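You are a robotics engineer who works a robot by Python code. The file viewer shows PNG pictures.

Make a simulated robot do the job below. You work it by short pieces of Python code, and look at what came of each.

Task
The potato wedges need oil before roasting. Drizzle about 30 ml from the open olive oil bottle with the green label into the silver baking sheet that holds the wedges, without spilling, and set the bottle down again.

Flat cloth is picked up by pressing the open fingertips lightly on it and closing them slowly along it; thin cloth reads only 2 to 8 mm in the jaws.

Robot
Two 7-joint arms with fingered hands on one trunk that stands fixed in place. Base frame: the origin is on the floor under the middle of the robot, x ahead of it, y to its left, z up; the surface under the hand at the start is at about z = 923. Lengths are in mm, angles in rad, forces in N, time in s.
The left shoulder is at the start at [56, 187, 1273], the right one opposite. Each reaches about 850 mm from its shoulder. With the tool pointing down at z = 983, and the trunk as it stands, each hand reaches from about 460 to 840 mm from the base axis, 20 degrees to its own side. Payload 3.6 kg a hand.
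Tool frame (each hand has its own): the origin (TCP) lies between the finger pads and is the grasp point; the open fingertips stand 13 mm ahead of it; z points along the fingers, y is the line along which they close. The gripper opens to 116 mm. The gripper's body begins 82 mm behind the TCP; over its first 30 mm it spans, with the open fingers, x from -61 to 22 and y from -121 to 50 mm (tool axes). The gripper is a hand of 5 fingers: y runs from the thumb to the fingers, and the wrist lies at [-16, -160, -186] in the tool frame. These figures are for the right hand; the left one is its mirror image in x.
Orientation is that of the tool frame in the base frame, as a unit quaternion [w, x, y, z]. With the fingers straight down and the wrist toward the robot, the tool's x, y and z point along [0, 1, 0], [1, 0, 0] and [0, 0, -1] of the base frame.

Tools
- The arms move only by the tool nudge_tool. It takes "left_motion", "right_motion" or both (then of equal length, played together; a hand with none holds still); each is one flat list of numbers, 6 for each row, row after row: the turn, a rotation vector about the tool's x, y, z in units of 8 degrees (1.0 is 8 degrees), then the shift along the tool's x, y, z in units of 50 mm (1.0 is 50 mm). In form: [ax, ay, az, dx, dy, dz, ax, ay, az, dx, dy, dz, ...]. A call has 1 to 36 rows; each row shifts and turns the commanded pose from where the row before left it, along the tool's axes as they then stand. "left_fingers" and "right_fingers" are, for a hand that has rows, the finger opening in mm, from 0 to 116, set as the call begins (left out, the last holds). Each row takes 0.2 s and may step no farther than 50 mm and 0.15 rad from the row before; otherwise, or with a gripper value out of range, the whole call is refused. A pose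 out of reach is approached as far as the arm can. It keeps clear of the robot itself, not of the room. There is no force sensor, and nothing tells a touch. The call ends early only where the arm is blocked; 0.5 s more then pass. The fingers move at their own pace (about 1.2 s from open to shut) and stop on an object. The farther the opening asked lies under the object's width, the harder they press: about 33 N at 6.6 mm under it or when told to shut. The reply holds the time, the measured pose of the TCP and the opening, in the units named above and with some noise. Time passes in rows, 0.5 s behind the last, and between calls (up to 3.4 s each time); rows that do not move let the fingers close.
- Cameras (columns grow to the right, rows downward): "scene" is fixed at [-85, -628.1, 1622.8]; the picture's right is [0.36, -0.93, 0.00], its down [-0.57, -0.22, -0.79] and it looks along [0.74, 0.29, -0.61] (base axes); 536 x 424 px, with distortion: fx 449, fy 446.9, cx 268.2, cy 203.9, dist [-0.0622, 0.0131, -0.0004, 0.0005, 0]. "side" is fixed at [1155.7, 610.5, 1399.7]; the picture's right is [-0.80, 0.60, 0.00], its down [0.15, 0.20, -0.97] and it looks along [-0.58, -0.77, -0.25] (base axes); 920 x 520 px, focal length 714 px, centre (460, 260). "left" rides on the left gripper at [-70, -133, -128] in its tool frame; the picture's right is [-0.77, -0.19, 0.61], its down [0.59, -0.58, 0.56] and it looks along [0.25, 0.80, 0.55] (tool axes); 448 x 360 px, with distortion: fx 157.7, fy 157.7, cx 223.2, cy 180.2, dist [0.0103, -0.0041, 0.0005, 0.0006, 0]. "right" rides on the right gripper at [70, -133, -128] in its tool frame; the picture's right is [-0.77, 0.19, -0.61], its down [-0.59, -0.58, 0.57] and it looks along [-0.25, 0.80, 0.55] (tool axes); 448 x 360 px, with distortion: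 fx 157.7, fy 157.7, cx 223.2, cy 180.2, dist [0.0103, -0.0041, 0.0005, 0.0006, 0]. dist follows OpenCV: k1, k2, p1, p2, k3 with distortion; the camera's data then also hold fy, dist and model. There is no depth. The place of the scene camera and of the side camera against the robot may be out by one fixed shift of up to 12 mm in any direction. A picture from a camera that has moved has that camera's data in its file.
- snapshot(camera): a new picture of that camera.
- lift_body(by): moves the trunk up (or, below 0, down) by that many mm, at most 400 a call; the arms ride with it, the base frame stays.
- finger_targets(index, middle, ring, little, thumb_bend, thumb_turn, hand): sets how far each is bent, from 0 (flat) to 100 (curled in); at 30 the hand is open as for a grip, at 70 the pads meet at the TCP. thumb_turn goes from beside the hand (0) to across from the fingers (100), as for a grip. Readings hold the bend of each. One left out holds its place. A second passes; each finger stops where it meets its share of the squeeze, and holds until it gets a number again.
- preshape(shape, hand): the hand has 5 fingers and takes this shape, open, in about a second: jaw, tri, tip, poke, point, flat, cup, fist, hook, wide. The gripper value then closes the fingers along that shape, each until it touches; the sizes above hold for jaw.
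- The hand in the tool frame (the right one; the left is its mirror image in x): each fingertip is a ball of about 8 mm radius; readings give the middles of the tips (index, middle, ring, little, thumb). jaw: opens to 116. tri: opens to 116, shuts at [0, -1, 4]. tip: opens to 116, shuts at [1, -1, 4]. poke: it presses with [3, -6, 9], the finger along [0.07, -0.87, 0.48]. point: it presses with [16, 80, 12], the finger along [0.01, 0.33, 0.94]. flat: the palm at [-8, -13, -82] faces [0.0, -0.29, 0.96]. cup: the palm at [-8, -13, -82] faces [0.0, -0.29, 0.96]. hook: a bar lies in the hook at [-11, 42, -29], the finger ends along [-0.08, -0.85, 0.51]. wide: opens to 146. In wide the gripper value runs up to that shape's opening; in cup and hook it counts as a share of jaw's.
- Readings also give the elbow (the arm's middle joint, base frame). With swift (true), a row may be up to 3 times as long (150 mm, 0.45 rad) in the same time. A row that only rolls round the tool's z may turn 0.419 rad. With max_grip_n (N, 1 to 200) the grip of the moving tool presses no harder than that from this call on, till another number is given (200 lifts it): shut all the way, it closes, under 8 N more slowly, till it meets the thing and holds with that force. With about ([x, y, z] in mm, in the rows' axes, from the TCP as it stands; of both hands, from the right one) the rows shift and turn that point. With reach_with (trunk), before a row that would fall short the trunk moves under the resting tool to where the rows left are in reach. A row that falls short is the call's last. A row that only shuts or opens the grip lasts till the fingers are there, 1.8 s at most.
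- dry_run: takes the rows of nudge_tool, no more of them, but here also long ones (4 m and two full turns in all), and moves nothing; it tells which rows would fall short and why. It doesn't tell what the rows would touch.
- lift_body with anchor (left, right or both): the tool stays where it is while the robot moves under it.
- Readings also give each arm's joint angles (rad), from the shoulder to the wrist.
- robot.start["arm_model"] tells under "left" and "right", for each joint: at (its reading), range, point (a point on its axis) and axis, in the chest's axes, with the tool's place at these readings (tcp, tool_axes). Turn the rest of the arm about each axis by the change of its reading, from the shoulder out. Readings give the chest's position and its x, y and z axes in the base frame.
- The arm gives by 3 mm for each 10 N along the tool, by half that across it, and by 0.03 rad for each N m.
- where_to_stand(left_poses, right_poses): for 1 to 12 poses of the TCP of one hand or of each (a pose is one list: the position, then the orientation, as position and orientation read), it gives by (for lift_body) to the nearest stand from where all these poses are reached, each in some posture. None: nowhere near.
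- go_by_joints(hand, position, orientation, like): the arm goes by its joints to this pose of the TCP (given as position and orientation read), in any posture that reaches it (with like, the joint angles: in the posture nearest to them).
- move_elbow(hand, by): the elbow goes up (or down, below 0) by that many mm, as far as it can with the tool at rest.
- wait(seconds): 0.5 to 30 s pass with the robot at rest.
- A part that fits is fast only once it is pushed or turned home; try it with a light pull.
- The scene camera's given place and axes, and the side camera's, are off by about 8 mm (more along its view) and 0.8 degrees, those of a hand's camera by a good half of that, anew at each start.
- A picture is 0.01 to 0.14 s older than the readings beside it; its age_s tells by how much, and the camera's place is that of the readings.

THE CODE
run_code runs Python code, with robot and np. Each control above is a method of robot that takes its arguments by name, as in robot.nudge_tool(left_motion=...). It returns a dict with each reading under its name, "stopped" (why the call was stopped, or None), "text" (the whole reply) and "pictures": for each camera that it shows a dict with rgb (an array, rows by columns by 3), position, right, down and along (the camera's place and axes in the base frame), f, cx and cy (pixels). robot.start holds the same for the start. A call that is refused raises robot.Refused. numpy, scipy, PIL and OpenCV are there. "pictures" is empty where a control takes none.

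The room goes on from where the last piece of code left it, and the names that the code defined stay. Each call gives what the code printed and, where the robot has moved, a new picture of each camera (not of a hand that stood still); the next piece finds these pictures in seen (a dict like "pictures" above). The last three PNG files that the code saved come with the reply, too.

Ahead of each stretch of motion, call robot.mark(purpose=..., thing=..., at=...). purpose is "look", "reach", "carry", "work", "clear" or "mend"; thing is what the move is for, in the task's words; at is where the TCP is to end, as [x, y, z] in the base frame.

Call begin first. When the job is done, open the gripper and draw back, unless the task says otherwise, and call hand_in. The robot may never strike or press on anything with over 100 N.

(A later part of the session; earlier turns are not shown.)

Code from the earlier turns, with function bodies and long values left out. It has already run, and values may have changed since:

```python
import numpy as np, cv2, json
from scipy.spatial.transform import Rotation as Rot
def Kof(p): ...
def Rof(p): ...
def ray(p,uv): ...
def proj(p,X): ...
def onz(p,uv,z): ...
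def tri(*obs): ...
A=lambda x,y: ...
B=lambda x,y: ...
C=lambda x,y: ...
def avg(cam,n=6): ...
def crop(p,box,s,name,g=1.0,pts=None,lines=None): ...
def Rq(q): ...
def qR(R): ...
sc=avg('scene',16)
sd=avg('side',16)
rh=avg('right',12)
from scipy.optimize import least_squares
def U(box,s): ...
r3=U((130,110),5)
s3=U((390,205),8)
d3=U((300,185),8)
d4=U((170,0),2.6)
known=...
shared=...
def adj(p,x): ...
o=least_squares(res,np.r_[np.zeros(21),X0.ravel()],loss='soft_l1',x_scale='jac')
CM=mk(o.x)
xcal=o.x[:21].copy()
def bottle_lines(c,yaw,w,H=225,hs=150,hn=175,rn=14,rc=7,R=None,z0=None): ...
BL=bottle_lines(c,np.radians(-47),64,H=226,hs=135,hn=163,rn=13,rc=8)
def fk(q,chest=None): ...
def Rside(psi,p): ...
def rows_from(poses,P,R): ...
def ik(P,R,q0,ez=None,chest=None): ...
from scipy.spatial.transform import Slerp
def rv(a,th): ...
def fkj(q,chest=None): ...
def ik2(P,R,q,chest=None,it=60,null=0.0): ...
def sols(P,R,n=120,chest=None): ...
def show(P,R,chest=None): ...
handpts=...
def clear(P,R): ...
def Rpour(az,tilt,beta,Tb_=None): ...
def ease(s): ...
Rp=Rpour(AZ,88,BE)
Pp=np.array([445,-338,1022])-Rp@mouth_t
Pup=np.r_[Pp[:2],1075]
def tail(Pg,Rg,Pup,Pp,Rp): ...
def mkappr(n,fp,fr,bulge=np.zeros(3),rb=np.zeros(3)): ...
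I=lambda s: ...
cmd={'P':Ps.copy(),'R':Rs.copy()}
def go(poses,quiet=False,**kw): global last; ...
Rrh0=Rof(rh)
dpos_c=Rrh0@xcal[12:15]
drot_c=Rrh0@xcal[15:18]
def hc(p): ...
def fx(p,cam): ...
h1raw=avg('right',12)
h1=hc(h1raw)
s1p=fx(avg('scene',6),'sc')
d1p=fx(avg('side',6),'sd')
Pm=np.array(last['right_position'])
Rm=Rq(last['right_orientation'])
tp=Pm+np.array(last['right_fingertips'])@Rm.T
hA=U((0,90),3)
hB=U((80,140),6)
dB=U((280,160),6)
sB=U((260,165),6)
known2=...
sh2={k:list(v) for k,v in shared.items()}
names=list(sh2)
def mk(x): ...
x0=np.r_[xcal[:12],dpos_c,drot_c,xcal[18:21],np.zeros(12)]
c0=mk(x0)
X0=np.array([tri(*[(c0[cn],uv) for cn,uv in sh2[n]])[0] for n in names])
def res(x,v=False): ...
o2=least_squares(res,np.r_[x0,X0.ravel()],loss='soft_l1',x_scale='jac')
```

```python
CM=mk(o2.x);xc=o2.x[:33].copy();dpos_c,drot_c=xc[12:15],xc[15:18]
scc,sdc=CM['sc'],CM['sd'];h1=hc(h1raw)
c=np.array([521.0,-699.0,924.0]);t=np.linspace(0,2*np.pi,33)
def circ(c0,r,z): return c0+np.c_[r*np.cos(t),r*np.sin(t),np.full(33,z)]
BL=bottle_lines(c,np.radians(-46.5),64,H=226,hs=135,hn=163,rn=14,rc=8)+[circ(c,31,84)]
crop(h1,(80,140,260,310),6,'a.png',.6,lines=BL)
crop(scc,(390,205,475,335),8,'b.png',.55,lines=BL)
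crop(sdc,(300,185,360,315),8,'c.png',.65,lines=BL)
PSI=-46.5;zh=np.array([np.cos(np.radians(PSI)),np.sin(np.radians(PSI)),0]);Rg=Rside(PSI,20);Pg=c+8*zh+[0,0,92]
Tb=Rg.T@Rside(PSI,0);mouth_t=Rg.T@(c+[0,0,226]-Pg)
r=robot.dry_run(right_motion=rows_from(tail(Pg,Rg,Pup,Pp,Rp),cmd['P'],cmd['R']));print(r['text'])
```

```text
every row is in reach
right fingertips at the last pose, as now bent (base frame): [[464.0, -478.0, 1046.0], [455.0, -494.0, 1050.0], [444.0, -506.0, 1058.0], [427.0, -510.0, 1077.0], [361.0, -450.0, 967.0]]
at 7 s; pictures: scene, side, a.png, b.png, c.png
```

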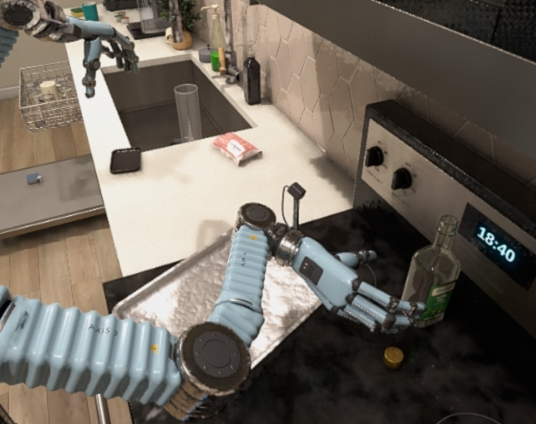

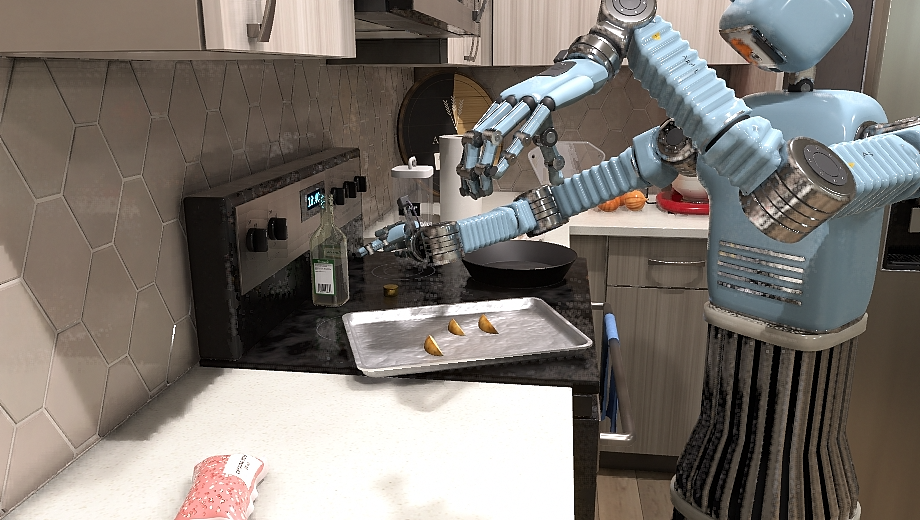

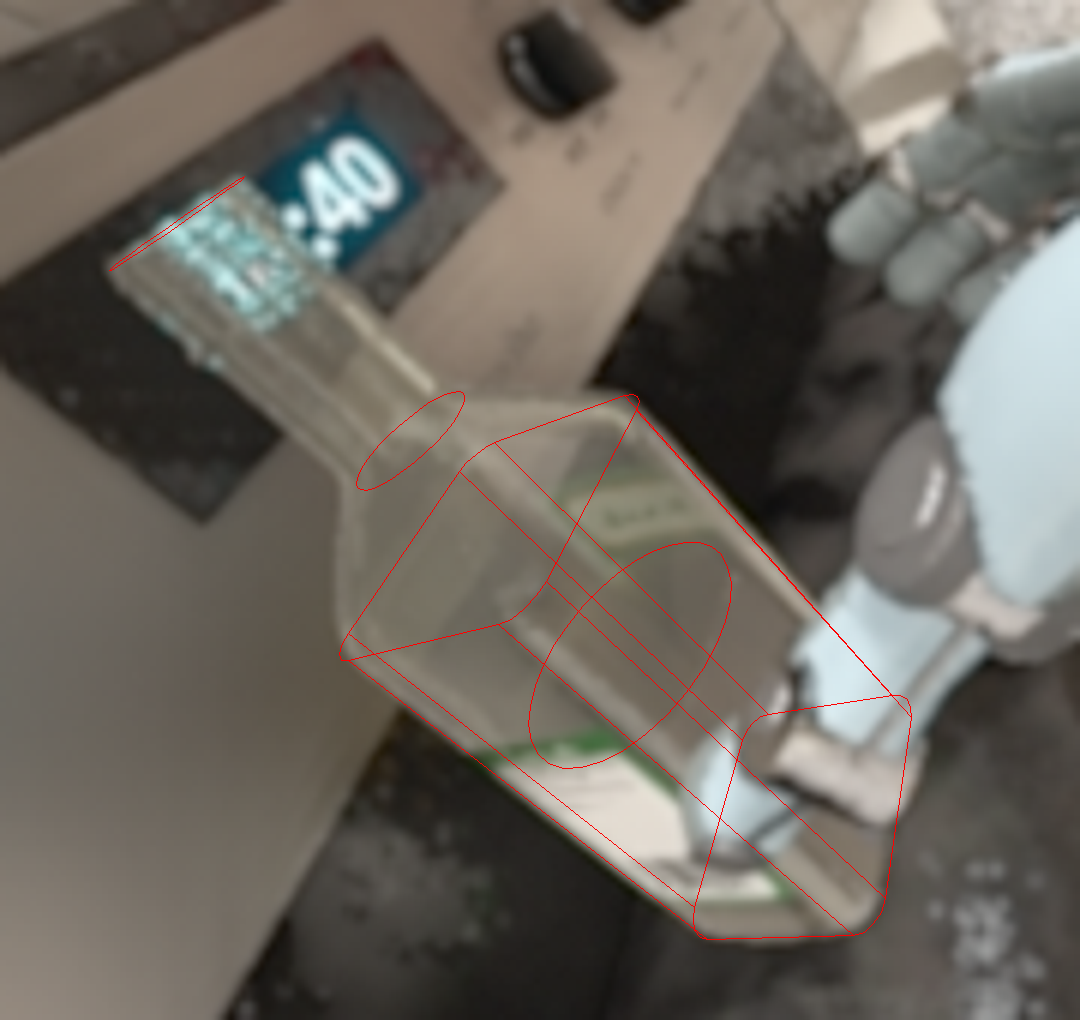

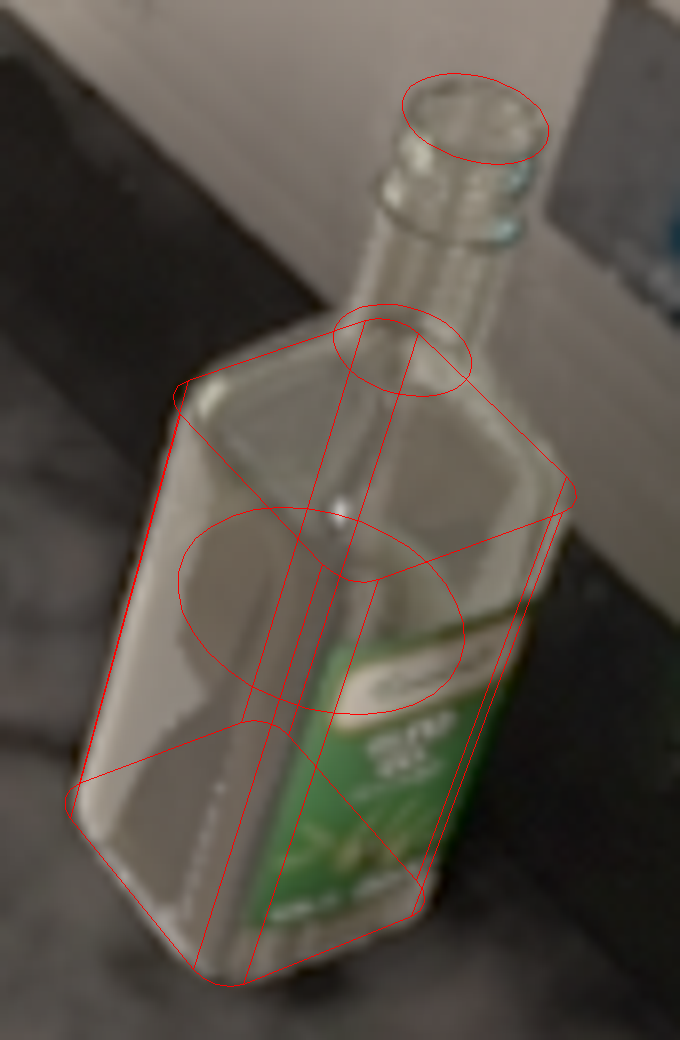

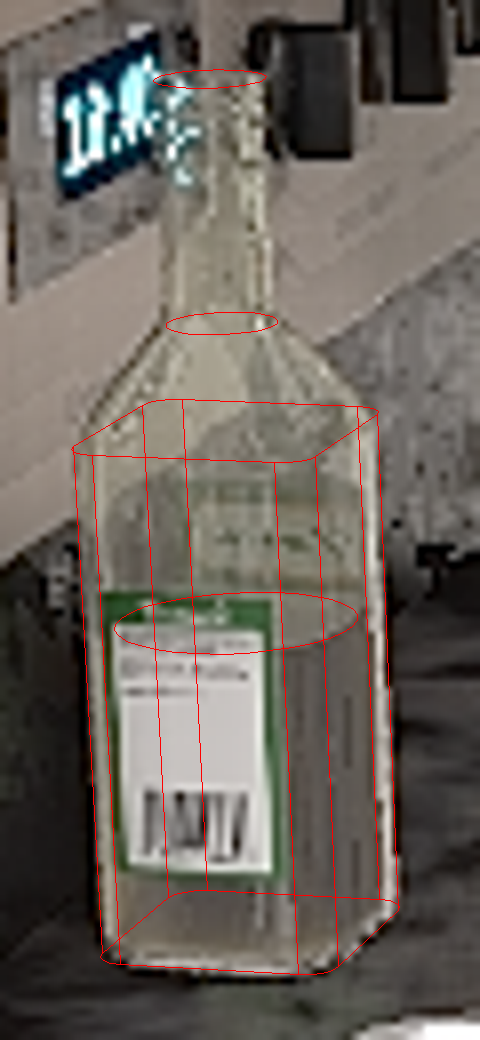

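```python
def line(P0,R0,P1,R1,n,f=ease):
    s_=Slerp([0,1],Rot.from_matrix([R0,R1]))
    return [(P0+(P1-P0)*f(s),s_(np.clip(f(s),0,1)).as_matrix()) for s in np.linspace(0,1,n+1)[1:]]
robot.mark(purpose='reach',thing='olive oil bottle with the green label',at=[float(v) for v in Pg])
r=go(line(cmd['P'],cmd['R'],Pg,Rg,8))
hG0=hc(robot.snapshot(camera='right')['pictures']['right'])
if not r['stopped'] and np.linalg.norm(np.array(r['right_position'])-Pg)<5:
    r=go([(Pg,Rg)],right_fingers=0)
    print(r['right_bend'],r['right_fingertips'])
```

```text
t 8.7 stopped None P [ 526.2 -703.6 1016.6] err [-0.3  1.2  0.6] [-0.21  0.12  0.04] open 116.1 q [0.698, 0.796, -0.243, 0.803, -0.508, -1.468, 2.93] el [241.7, -384.5, 1105.9]
t 11.3 stopped None P [ 525.3 -704.1 1016.2] err [-1.2  0.7  0.2] [-0.37  0.39 -0.05] open 79.1 q [0.7, 0.796, -0.246, 0.794, -0.511, -1.466, 2.932] el [242.0, -384.9, 1107.4]
[49.0, 49.0, 49.0, 53.0, 41.0, 99.0] [[9.0, 38.2, 4.2], [-9.4, 38.4, 5.0], [-27.1, 38.9, -0.1], [-43.8, 35.6, -17.1], [0.1, -45.1, 5.3]]
at 11 s; pictures: scene, right, side
```

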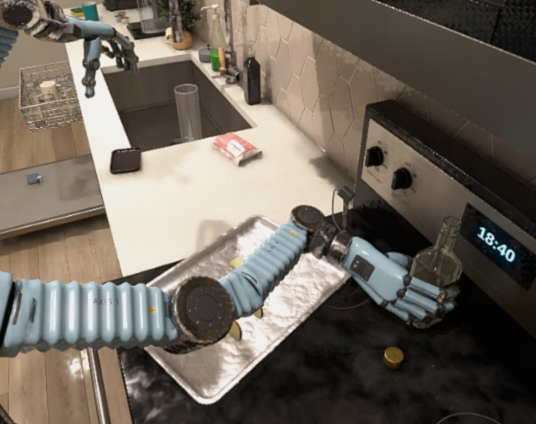

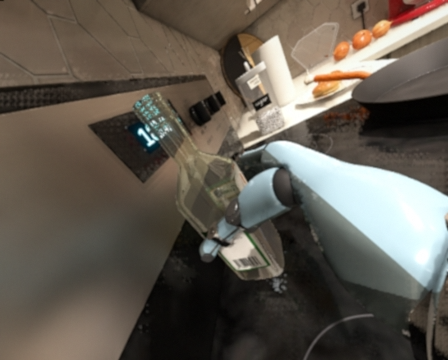

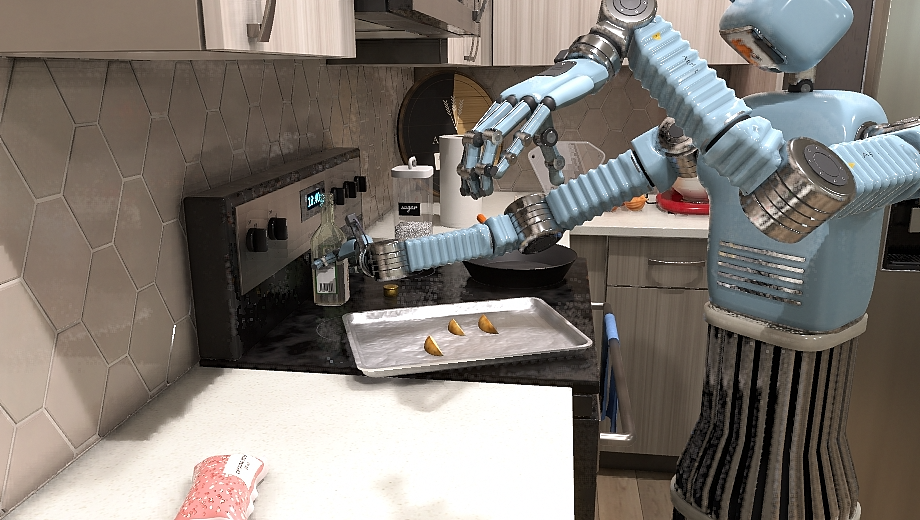

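```python
r=robot.snapshot(camera='right')
hG=hc(avg('right',10));sG=fx(avg('scene',6),'sc');dG=fx(avg('side',6),'sd')
PmG=np.array(last['right_position']);RmG=Rq(last['right_orientation']);tp=PmG+np.array(last['right_fingertips'])@RmG.T
crop(hG,(110,80,310,290),5,'a.png',.6,lines=BL,pts=tp)
crop(sG,(370,205,475,340),8,'b.png',.55,lines=BL[:1]+BL[-2:-1],pts=tp)
crop(dG,(295,185,395,315),8,'c.png',.65,lines=BL[:1]+BL[-2:-1],pts=tp)
print(last['text'])
```

```text
time_s: 11.3
left_position: [597.6, -30.4, 1264.1]
left_orientation: [0.0, 0.707, 0.707, -0.001]
left_opening: 115.8
left_shape: jaw
left_bend: [30.0, 30.0, 30.0, 30.0, 30.0, 98.0]
left_fingertips: [[-9.3, 65.9, 5.7], [9.7, 66.0, 5.0], [28.0, 67.3, 0.5], [43.9, 66.4, -20.0], [0.6, -66.9, 3.6]]
left_joint angles: [1.487, 0.358, -0.506, 1.567, 0.518, -1.932, 0.876]
left_elbow: [369.6, 190.4, 1258.9]
right_position: [525.3, -704.1, 1016.2]
right_orientation: [0.23, 0.753, -0.321, 0.525]
right_opening: 79.1
right_shape: jaw
right_bend: [49.0, 49.0, 49.0, 53.0, 41.0, 99.0]
right_fingertips: [[9.0, 38.2, 4.2], [-9.4, 38.4, 5.0], [-27.1, 38.9, -0.1], [-43.8, 35.6, -17.1], [0.1, -45.1, 5.3]]
right_joint angles: [0.7, 0.796, -0.246, 0.794, -0.511, -1.466, 2.932]
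right_elbow: [242.0, -384.9, 1107.4]
right joints allow a turn about the tool's z of: [3.142, -3.665]
trunk travel left (down, up): [-450.0, 312.0]
chest position: [14.8, -0.7, 1257.0]
chest axes: [[0.9987, -0.0001, -0.0511], [0.0002, 1.0, 0.0004], [0.0511, -0.0004, 0.9987]]
at 11 s; pictures: a.png, b.png, c.png
```

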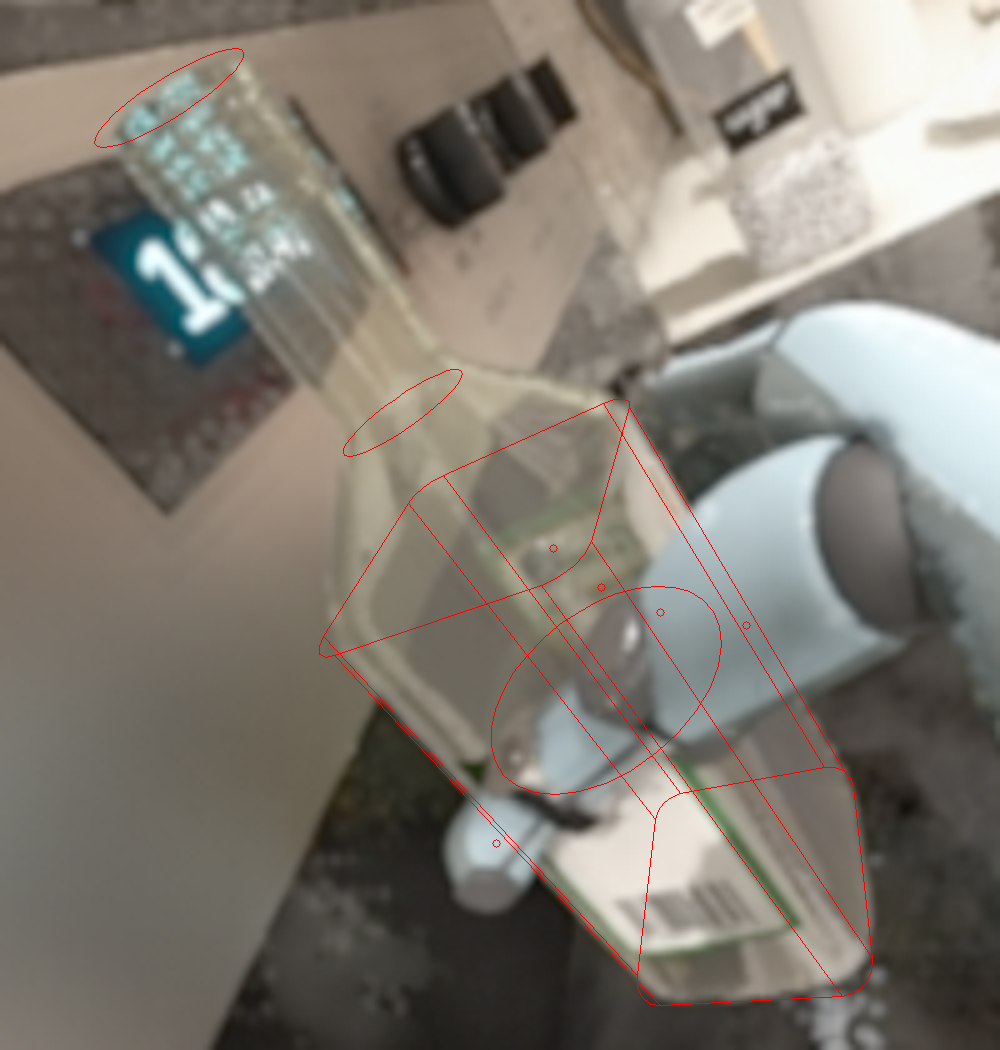

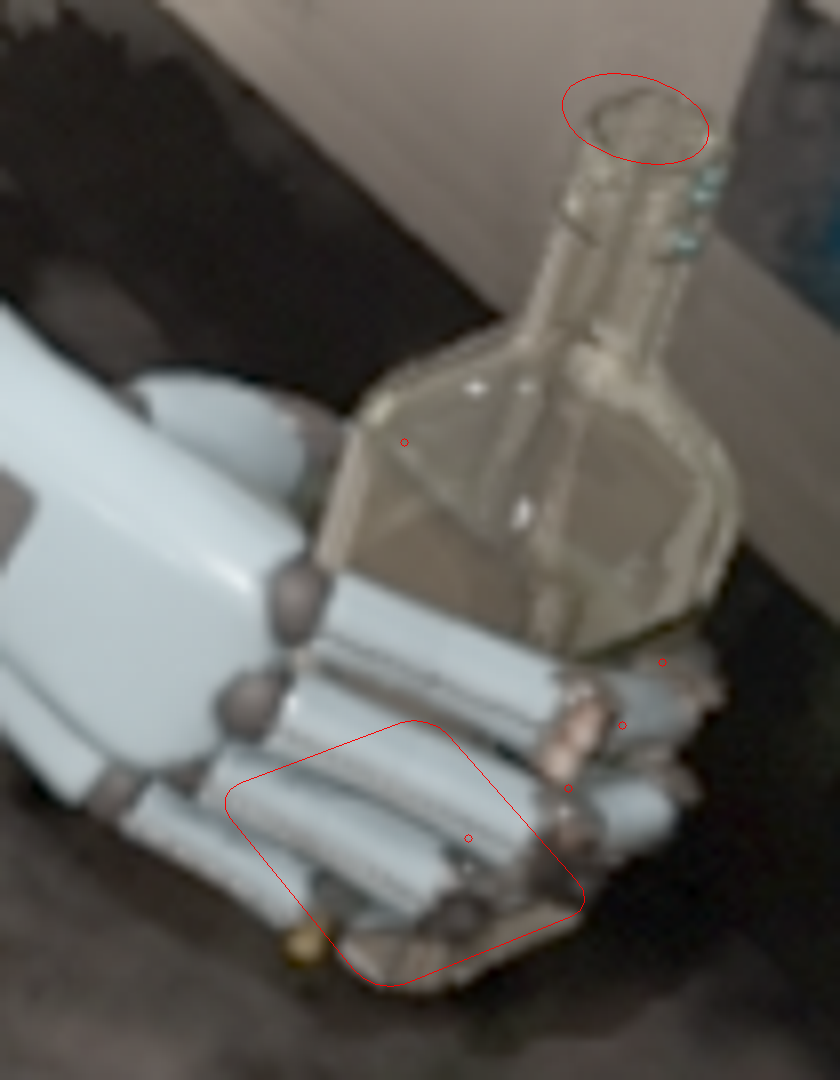

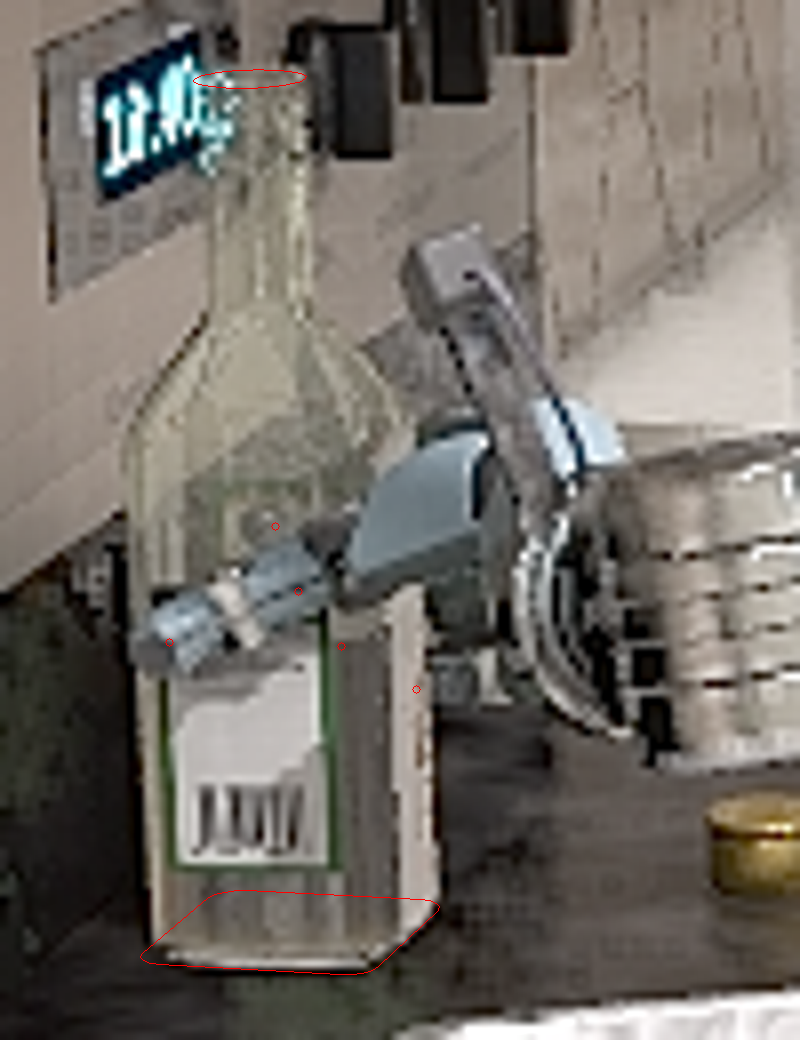

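```python
Pl=Pg-22*zh+[0,0,45]
robot.mark(purpose='carry',thing='olive oil bottle with the green label',at=[float(v) for v in Pl])
ps=[(Pg+np.array([0,0,45])*ease(s)-22*zh*ease(s)**2,Rg) for s in np.linspace(0,1,7)[1:]]
r=go(ps);print(r['right_bend'],r['right_fingertips'])
hL=hc(avg('right',10));dL=fx(avg('side',8),'sd');sL=fx(avg('scene',8),'sc')
PmL=np.array(r['right_position']);RmL=Rq(r['right_orientation'])
T=lambda L:[(l-PmG)@RmG@RmL.T+PmL for l in L]
crop(hL,(110,80,310,290),5,'a.png',.6,lines=T(BL))
crop(dL,(300,160,400,300),8,'b.png',.65,lines=T(BL[:1]+BL[-2:]))
```

```text
t 13.5 stopped None P [ 511.9 -688.6 1062.1] err [0.5 0.2 1.1] [ 0.02 -0.16 -0.03] open 78.1 q [0.611, 0.859, -0.185, 1.1, -0.476, -1.635, 2.801] el [218.0, -404.9, 1102.0]
[50.0, 50.0, 50.0, 54.0, 42.0, 99.0] [[9.3, 37.3, 4.6], [-10.5, 38.4, 5.5], [-28.2, 38.1, -0.3], [-44.3, 35.6, -15.1], [0.1, -45.1, 5.3]]
at 14 s; pictures: scene, right, side, a.png, b.png
```

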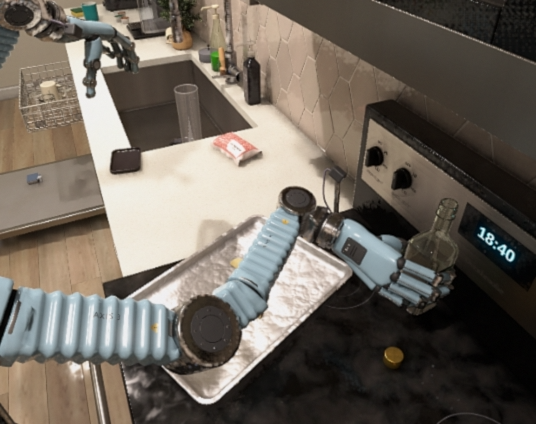

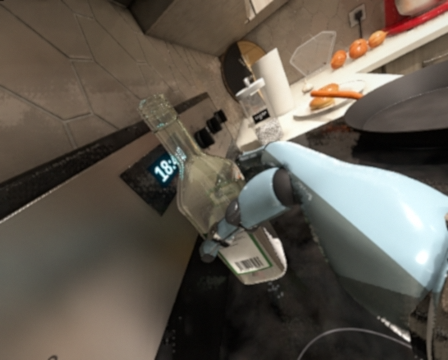

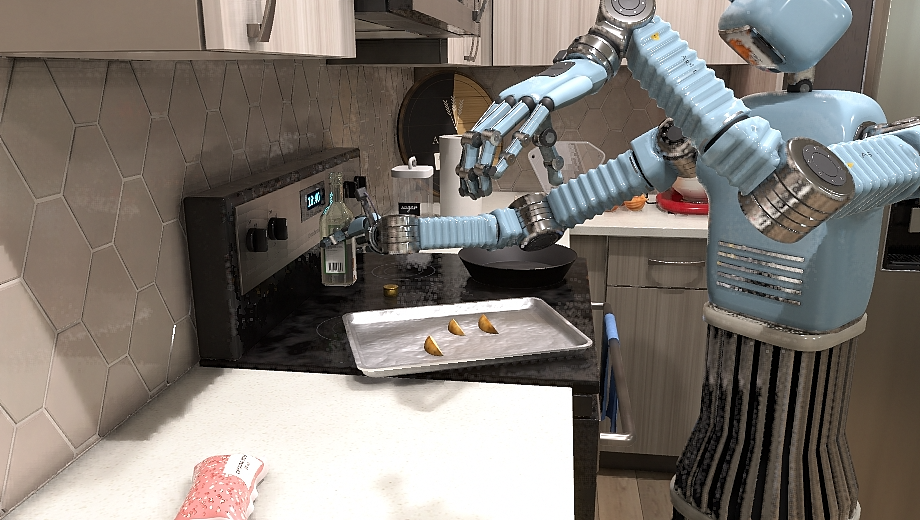

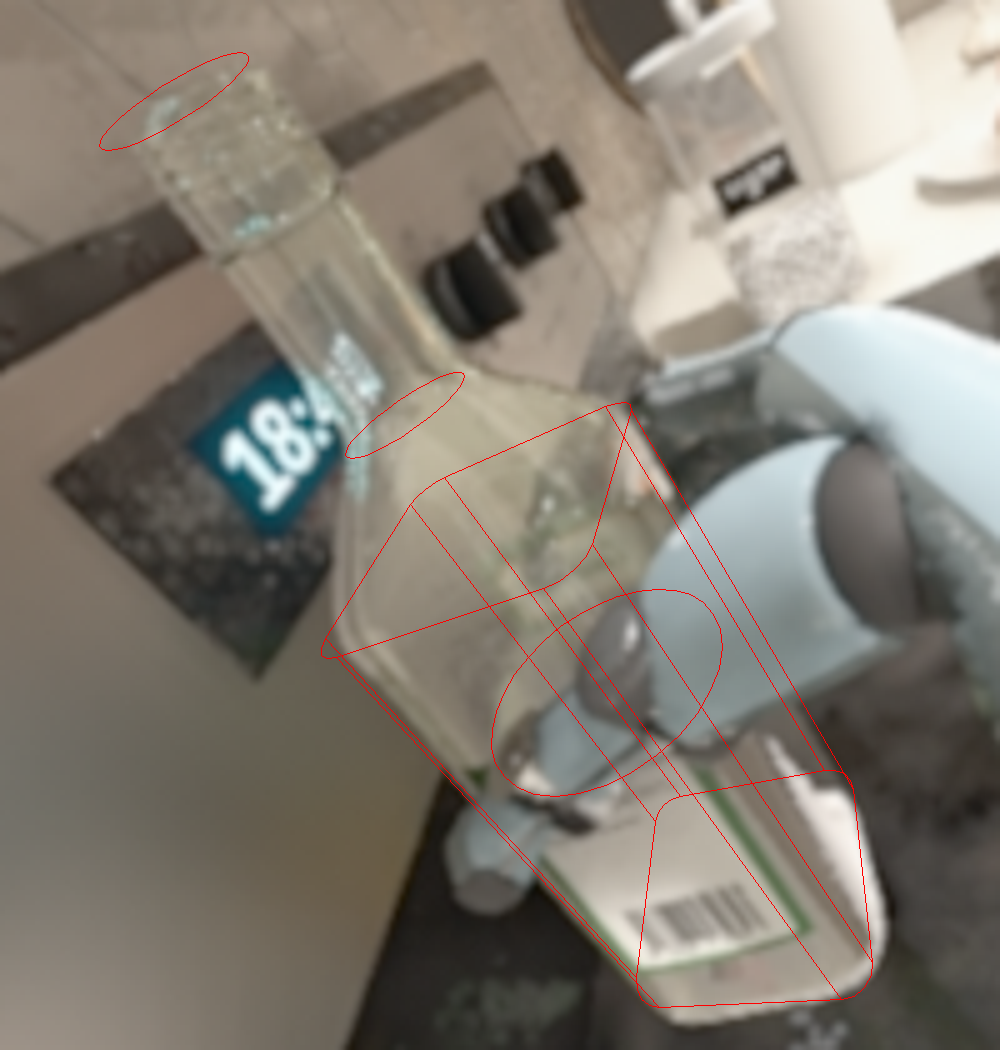

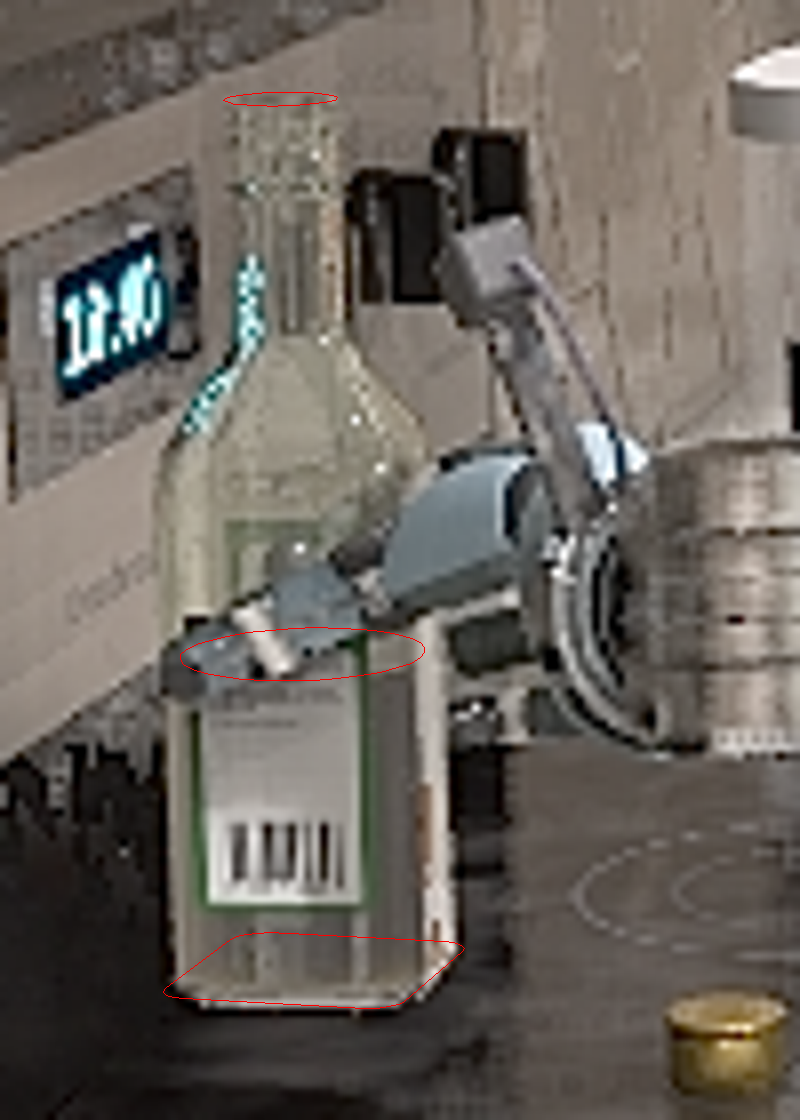

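```python
crop(sL,(390,185,475,325),8,'a.png',.55,lines=T(BL[:1]+BL[-2:-1]))
# volume model
def Vret(tilt,rb=31,rn=10.5,z0=4,hs=135,hn=163,H=226,head=0):
    z=np.arange(z0,H,.25)+.125;r=np.interp(z,[0,hs,hn,H],[rb,rb,rn,rn]);th=np.radians(tilt)
    d=((H-z)*np.cos(th)+head)/np.sin(th)-rn   # level as offset from the axis
    u=np.clip(-d/r,-1,1);Aa=r*r*(np.arccos(u)-u*np.sqrt(1-u*u));return Aa.sum()*.25/1000
V0=np.pi*31**2*80.5/1000;print(V0)
for tl in (70,75,78,80,82,83,84,85,86,87,88,90):print(tl,round(Vret(tl),1),round(Vret(tl,rn=12,hs=140),1))
hU=U((110,80),5);dU=U((300,160),8)
m,e=tri((hL,hU(196,108)),(dL,dU(288,100)));print(m,e,RmL.T@(m-PmL),mouth_t)
m2,e=tri((hL,hU(412,425)),(dL,dU(293,345)));print(m2,e,RmL.T@(m2-PmL))
```

```text
243.0351784780332
70 444.0 451.0
75 418.7 420.1
78 387.7 384.9
80 354.7 348.6
82 312.3 304.4
83 289.4 280.8
84 265.8 256.7
85 241.7 232.2
86 217.5 207.7
87 193.3 183.4
88 169.3 159.4
90 123.0 113.3
[ 503.2 -687.3 1194.6] [0.5, 0.5] [122.234   5.123 -51.636] [123.183  -0.    -53.348]
[ 508.6 -678.1 1133.2] [1.5, 1.5] [ 63.473  -4.988 -33.505]
at 14 s; pictures: a.png
```

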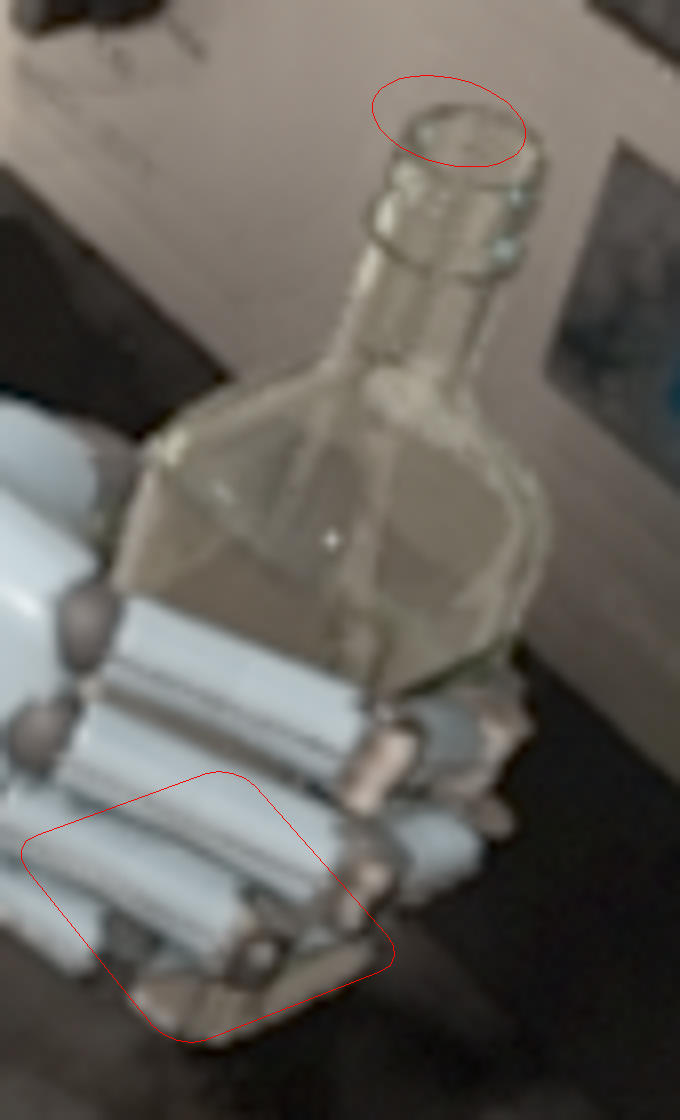

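```python
AZ,BE=72,38
d_=np.array([np.cos(np.radians(AZ)),np.sin(np.radians(AZ)),0])
mouth_t=np.array([122.,5.,-52.])
M=np.array([442,-342,1020.])     # mouth centre at 87 deg
def pour_pose(tl):
    R=Rpour(AZ,tl,BE);m=M+[0,0,max(0,87-tl)*1.6]-d_*max(0,87-tl)*.5
    return m-R@mouth_t,R
P72,R72=pour_pose(72)
def carry(s):
    a=ease(min(1,s/.85));b=ease(np.clip((s-.35)/.65,0,1))
    az=(PSI+BE)+(AZ-PSI-BE)*a
    R=Rpour(az,72*b,BE);P=Pl+(P72-Pl)*a;P[2]=Pl[2]+14*np.sin(np.pi*min(1,s/.8))**2+(P72[2]-Pl[2])*b
    return P,R
path=[carry(s) for s in np.linspace(0,1,27)[1:]]
bp=(np.vstack(BL[:-1])-PmG)@RmG
hp=handpts.copy();hp[:4,1]=38;hp[4,1]=-45;hp[10]=[0,-58,-45]
for i,(P,R) in enumerate(path+[pour_pose(80),pour_pose(88)]):
    if i%2 or i>25:print(i,P.round(0),'bottle low',(P+bp@R.T)[:,2].min().round(0),'hand low',(P+hp@R.T)[:,2].min().round(0),'wrist',(P+R@hp[-1]).round(0),'mouth',(P+R@mouth_t).round(0))
rw=np.array(rows_from(path,cmd['P'],cmd['R'])).reshape(-1,6);print(np.linalg.norm(rw[:,:3],axis=1).max()*8,np.linalg.norm(rw[:,3:],axis=1).max()*50)
r=robot.dry_run(right_motion=rows_from(path+[pour_pose(80),pour_pose(88),pour_pose(97)],cmd['P'],cmd['R']));print(r['text'])
```

```text
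1 [ 509. -684. 1062.] bottle low 970.0 hand low 1028.0 wrist [ 493. -443. 1111.] mouth [ 500. -682. 1195.]
3 [ 502. -670. 1066.] bottle low 973.0 hand low 1031.0 wrist [ 465. -431. 1114.] mouth [ 493. -669. 1198.]
5 [ 492. -649. 1070.] bottle low 977.0 hand low 1035.0 wrist [ 423. -417. 1118.] mouth [ 483. -649. 1202.]
7 [ 479. -623. 1073.] bottle low 981.0 hand low 1039.0 wrist [ 373. -406. 1122.] mouth [ 470. -624. 1206.]
9 [ 464. -593. 1074.] bottle low 982.0 hand low 1040.0 wrist [ 322. -399. 1123.] mouth [ 458. -596. 1207.]
11 [ 450. -563. 1069.] bottle low 974.0 hand low 1040.0 wrist [ 276. -397. 1122.] mouth [ 453. -560. 1202.]
13 [ 435. -534. 1058.] bottle low 959.0 hand low 1037.0 wrist [ 240. -396. 1116.] mouth [ 452. -515. 1188.]
15 [ 422. -508. 1043.] bottle low 944.0 hand low 1028.0 wrist [ 214. -394. 1106.] mouth [ 450. -465. 1166.]
17 [ 412. -487. 1028.] bottle low 933.0 hand low 1007.0 wrist [ 196. -388. 1093.] mouth [ 444. -417. 1136.]
19 [ 405. -472. 1014.] bottle low 928.0 hand low 989.0 wrist [ 186. -381. 1078.] mouth [ 438. -380. 1104.]
21 [ 402. -467. 1004.] bottle low 928.0 hand low 976.0 wrist [ 183. -372. 1065.] mouth [ 436. -359. 1074.]
23 [ 402. -466.  997.] bottle low 930.0 hand low 968.0 wrist [ 186. -365. 1055.] mouth [ 439. -352. 1052.]
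25 [ 402. -466.  995.] bottle low 931.0 hand low 965.0 wrist [ 187. -362. 1051.] mouth [ 440. -349. 1044.]
26 [ 402. -468. 1000.] bottle low 947.0 hand low 969.0 wrist [ 189. -356. 1051.] mouth [ 441. -345. 1031.]
27 [ 402. -468. 1007.] bottle low 966.0 hand low 976.0 wrist [ 191. -350. 1052.] mouth [ 442. -342. 1020.]
7.548864573513609 17.261971359330783
every row is in reach
right fingertips at the last pose, as now bent (base frame): [[436.0, -469.0, 1044.0], [428.0, -484.0, 1052.0], [417.0, -496.0, 1062.0], [400.0, -498.0, 1078.0], [369.0, -463.0, 997.0]]
at 14 s; pictures: scene, side
```

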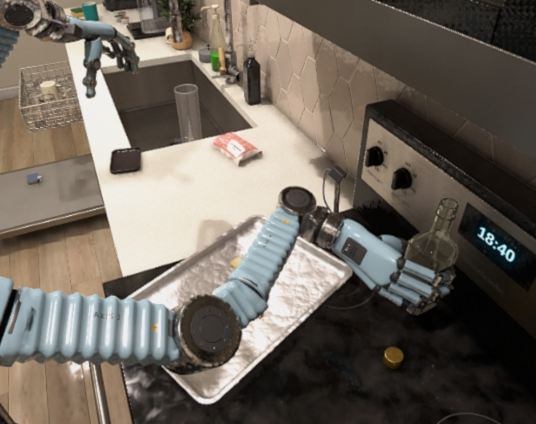

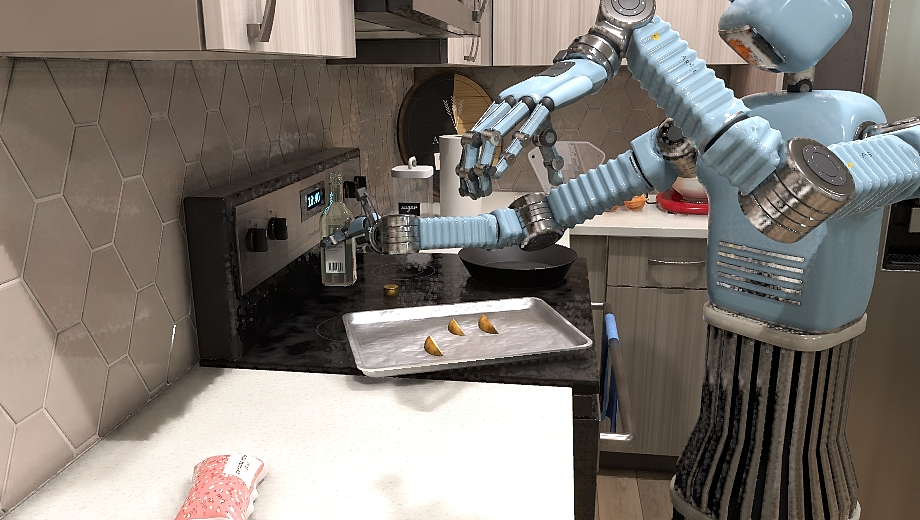

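```python
Pxy=np.array([402.,-468.])
def pour_pose(tl):
    R=Rpour(AZ,tl,BE)
    z=np.interp(tl,[0,20,40,60,72,80,84,100],[1070,1076,1072,1052,1034,1020,1016,1016])
    return np.r_[Pxy,z],R
def carry(s):
    a=ease(min(1,s/.85));b=ease(np.clip((s-.35)/.65,0,1))
    az=(PSI+BE)+(AZ-PSI-BE)*a;tl=72*b
    R=Rpour(az,tl,BE);P=Pl+(np.r_[Pxy,0]-Pl)*a;P[2]=pour_pose(tl)[0][2]+(Pl[2]-1070)*(1-min(1,s/.25))
    return P,R
path=[carry(s) for s in np.linspace(0,1,27)[1:]]
low=[((P+bp@R.T)[:,2].min().round(0),(P+hp@R.T)[:,2].min().round(0)) for P,R in path+[pour_pose(80),pour_pose(84),pour_pose(88)]];print(np.array(low).T)
print([ (pour_pose(t_)[0]+pour_pose(t_)[1]@mouth_t).round(0) for t_ in (72,80,88)])
r=robot.dry_run(right_motion=rows_from(path+[pour_pose(80),pour_pose(88),pour_pose(97)],cmd['P'],cmd['R']));print(r['text'][:60])
if r['text'].startswith('every') and np.array(low).min()>962:
    robot.mark(purpose='carry',thing='olive oil bottle, to over the silver baking sheet',at=[float(v) for v in path[-1][0]])
    r=go(path);print(r['right_bend'],r['right_fingertips'])
```

```text
[[ 970.  971.  973.  974.  975.  977.  978.  978.  978.  978.  977.  977.  976.  976.  977.  976.  976.  977.  976.  974.  974.  973.  972.  971.
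   970.  970.  967.  969.  976.]
 [1028. 1029. 1031. 1032. 1033. 1035. 1035. 1035. 1035. 1036. 1038. 1042. 1047. 1054. 1061. 1060. 1056. 1052. 1044. 1036. 1029. 1022. 1014. 1009.
  1006. 1004.  990.  985.  985.]]
[array([ 440., -351., 1083.]), array([ 441., -345., 1052.]), array([ 442., -342., 1029.])]
every row is in reach
right fingertips at the last pose, as 
t 19.1 stopped None P [ 402.3 -467.  1036.1] err [0.3 1.  2.1] [-0.13  0.17  0.06] open 77.7 q [-0.674, 1.398, 0.07, 2.372, -0.572, -1.141, 1.963] el [-41.3, -494.3, 1210.9]
[50.0, 50.0, 50.0, 54.0, 42.0, 99.0] [[9.5, 36.1, 5.2], [-10.5, 36.9, 6.0], [-27.8, 36.6, 0.9], [-43.8, 33.4, -16.4], [0.1, -45.1, 5.6]]
at 19 s; pictures: scene, right, side
```

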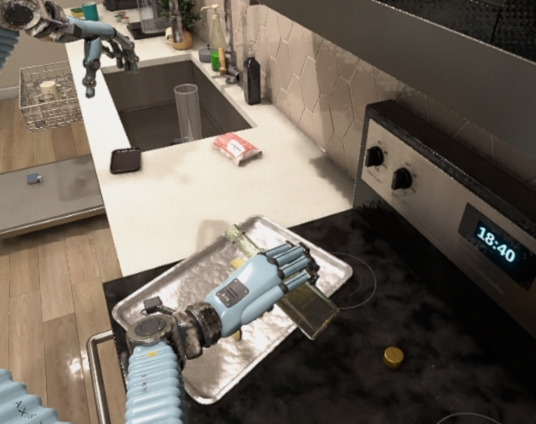

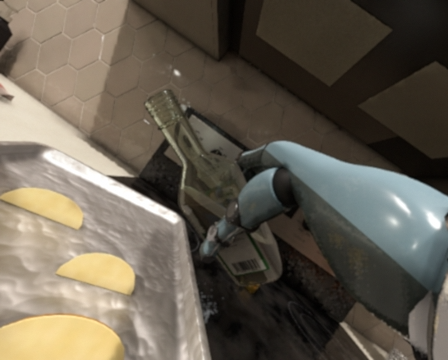

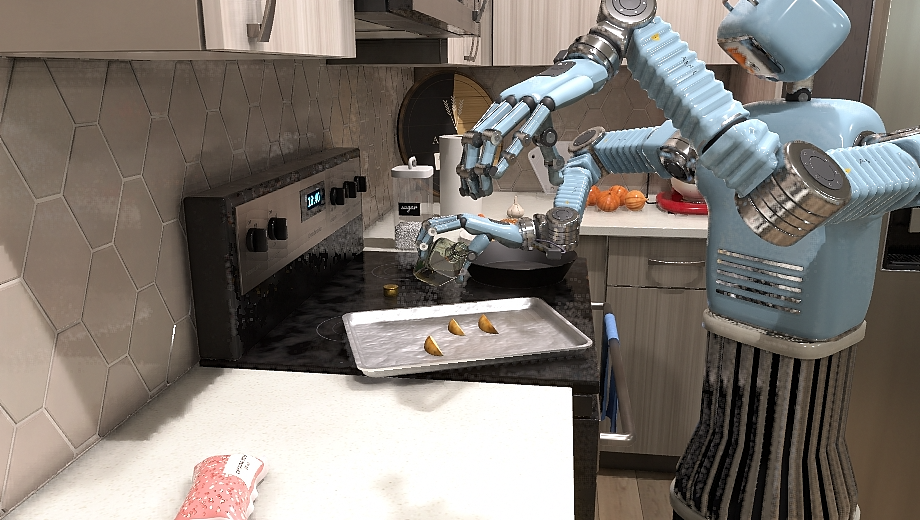

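```python
h7=hc(avg('right',12));d7=fx(avg('side',10),'sd');s7=fx(avg('scene',10),'sc')
Pm7=np.array(last['right_position']);Rm7=Rq(last['right_orientation'])
T7=lambda L:[(l-PmG)@RmG@Rm7.T+Pm7 for l in L]
crop(h7,(120,70,310,300),5,'a.png',.55)
crop(s7,(205,205,355,355),7,'b.png',.8,lines=T7(BL[:1]+BL[-2:-1]))
crop(d7,(395,200,515,370),7,'c.png',.65,lines=T7(BL[:1]+BL[-2:-1]))
print(last['chest position'])
```

```text
[18.0, -0.9, 1243.5]
at 19 s; pictures: a.png, b.png, c.png
```

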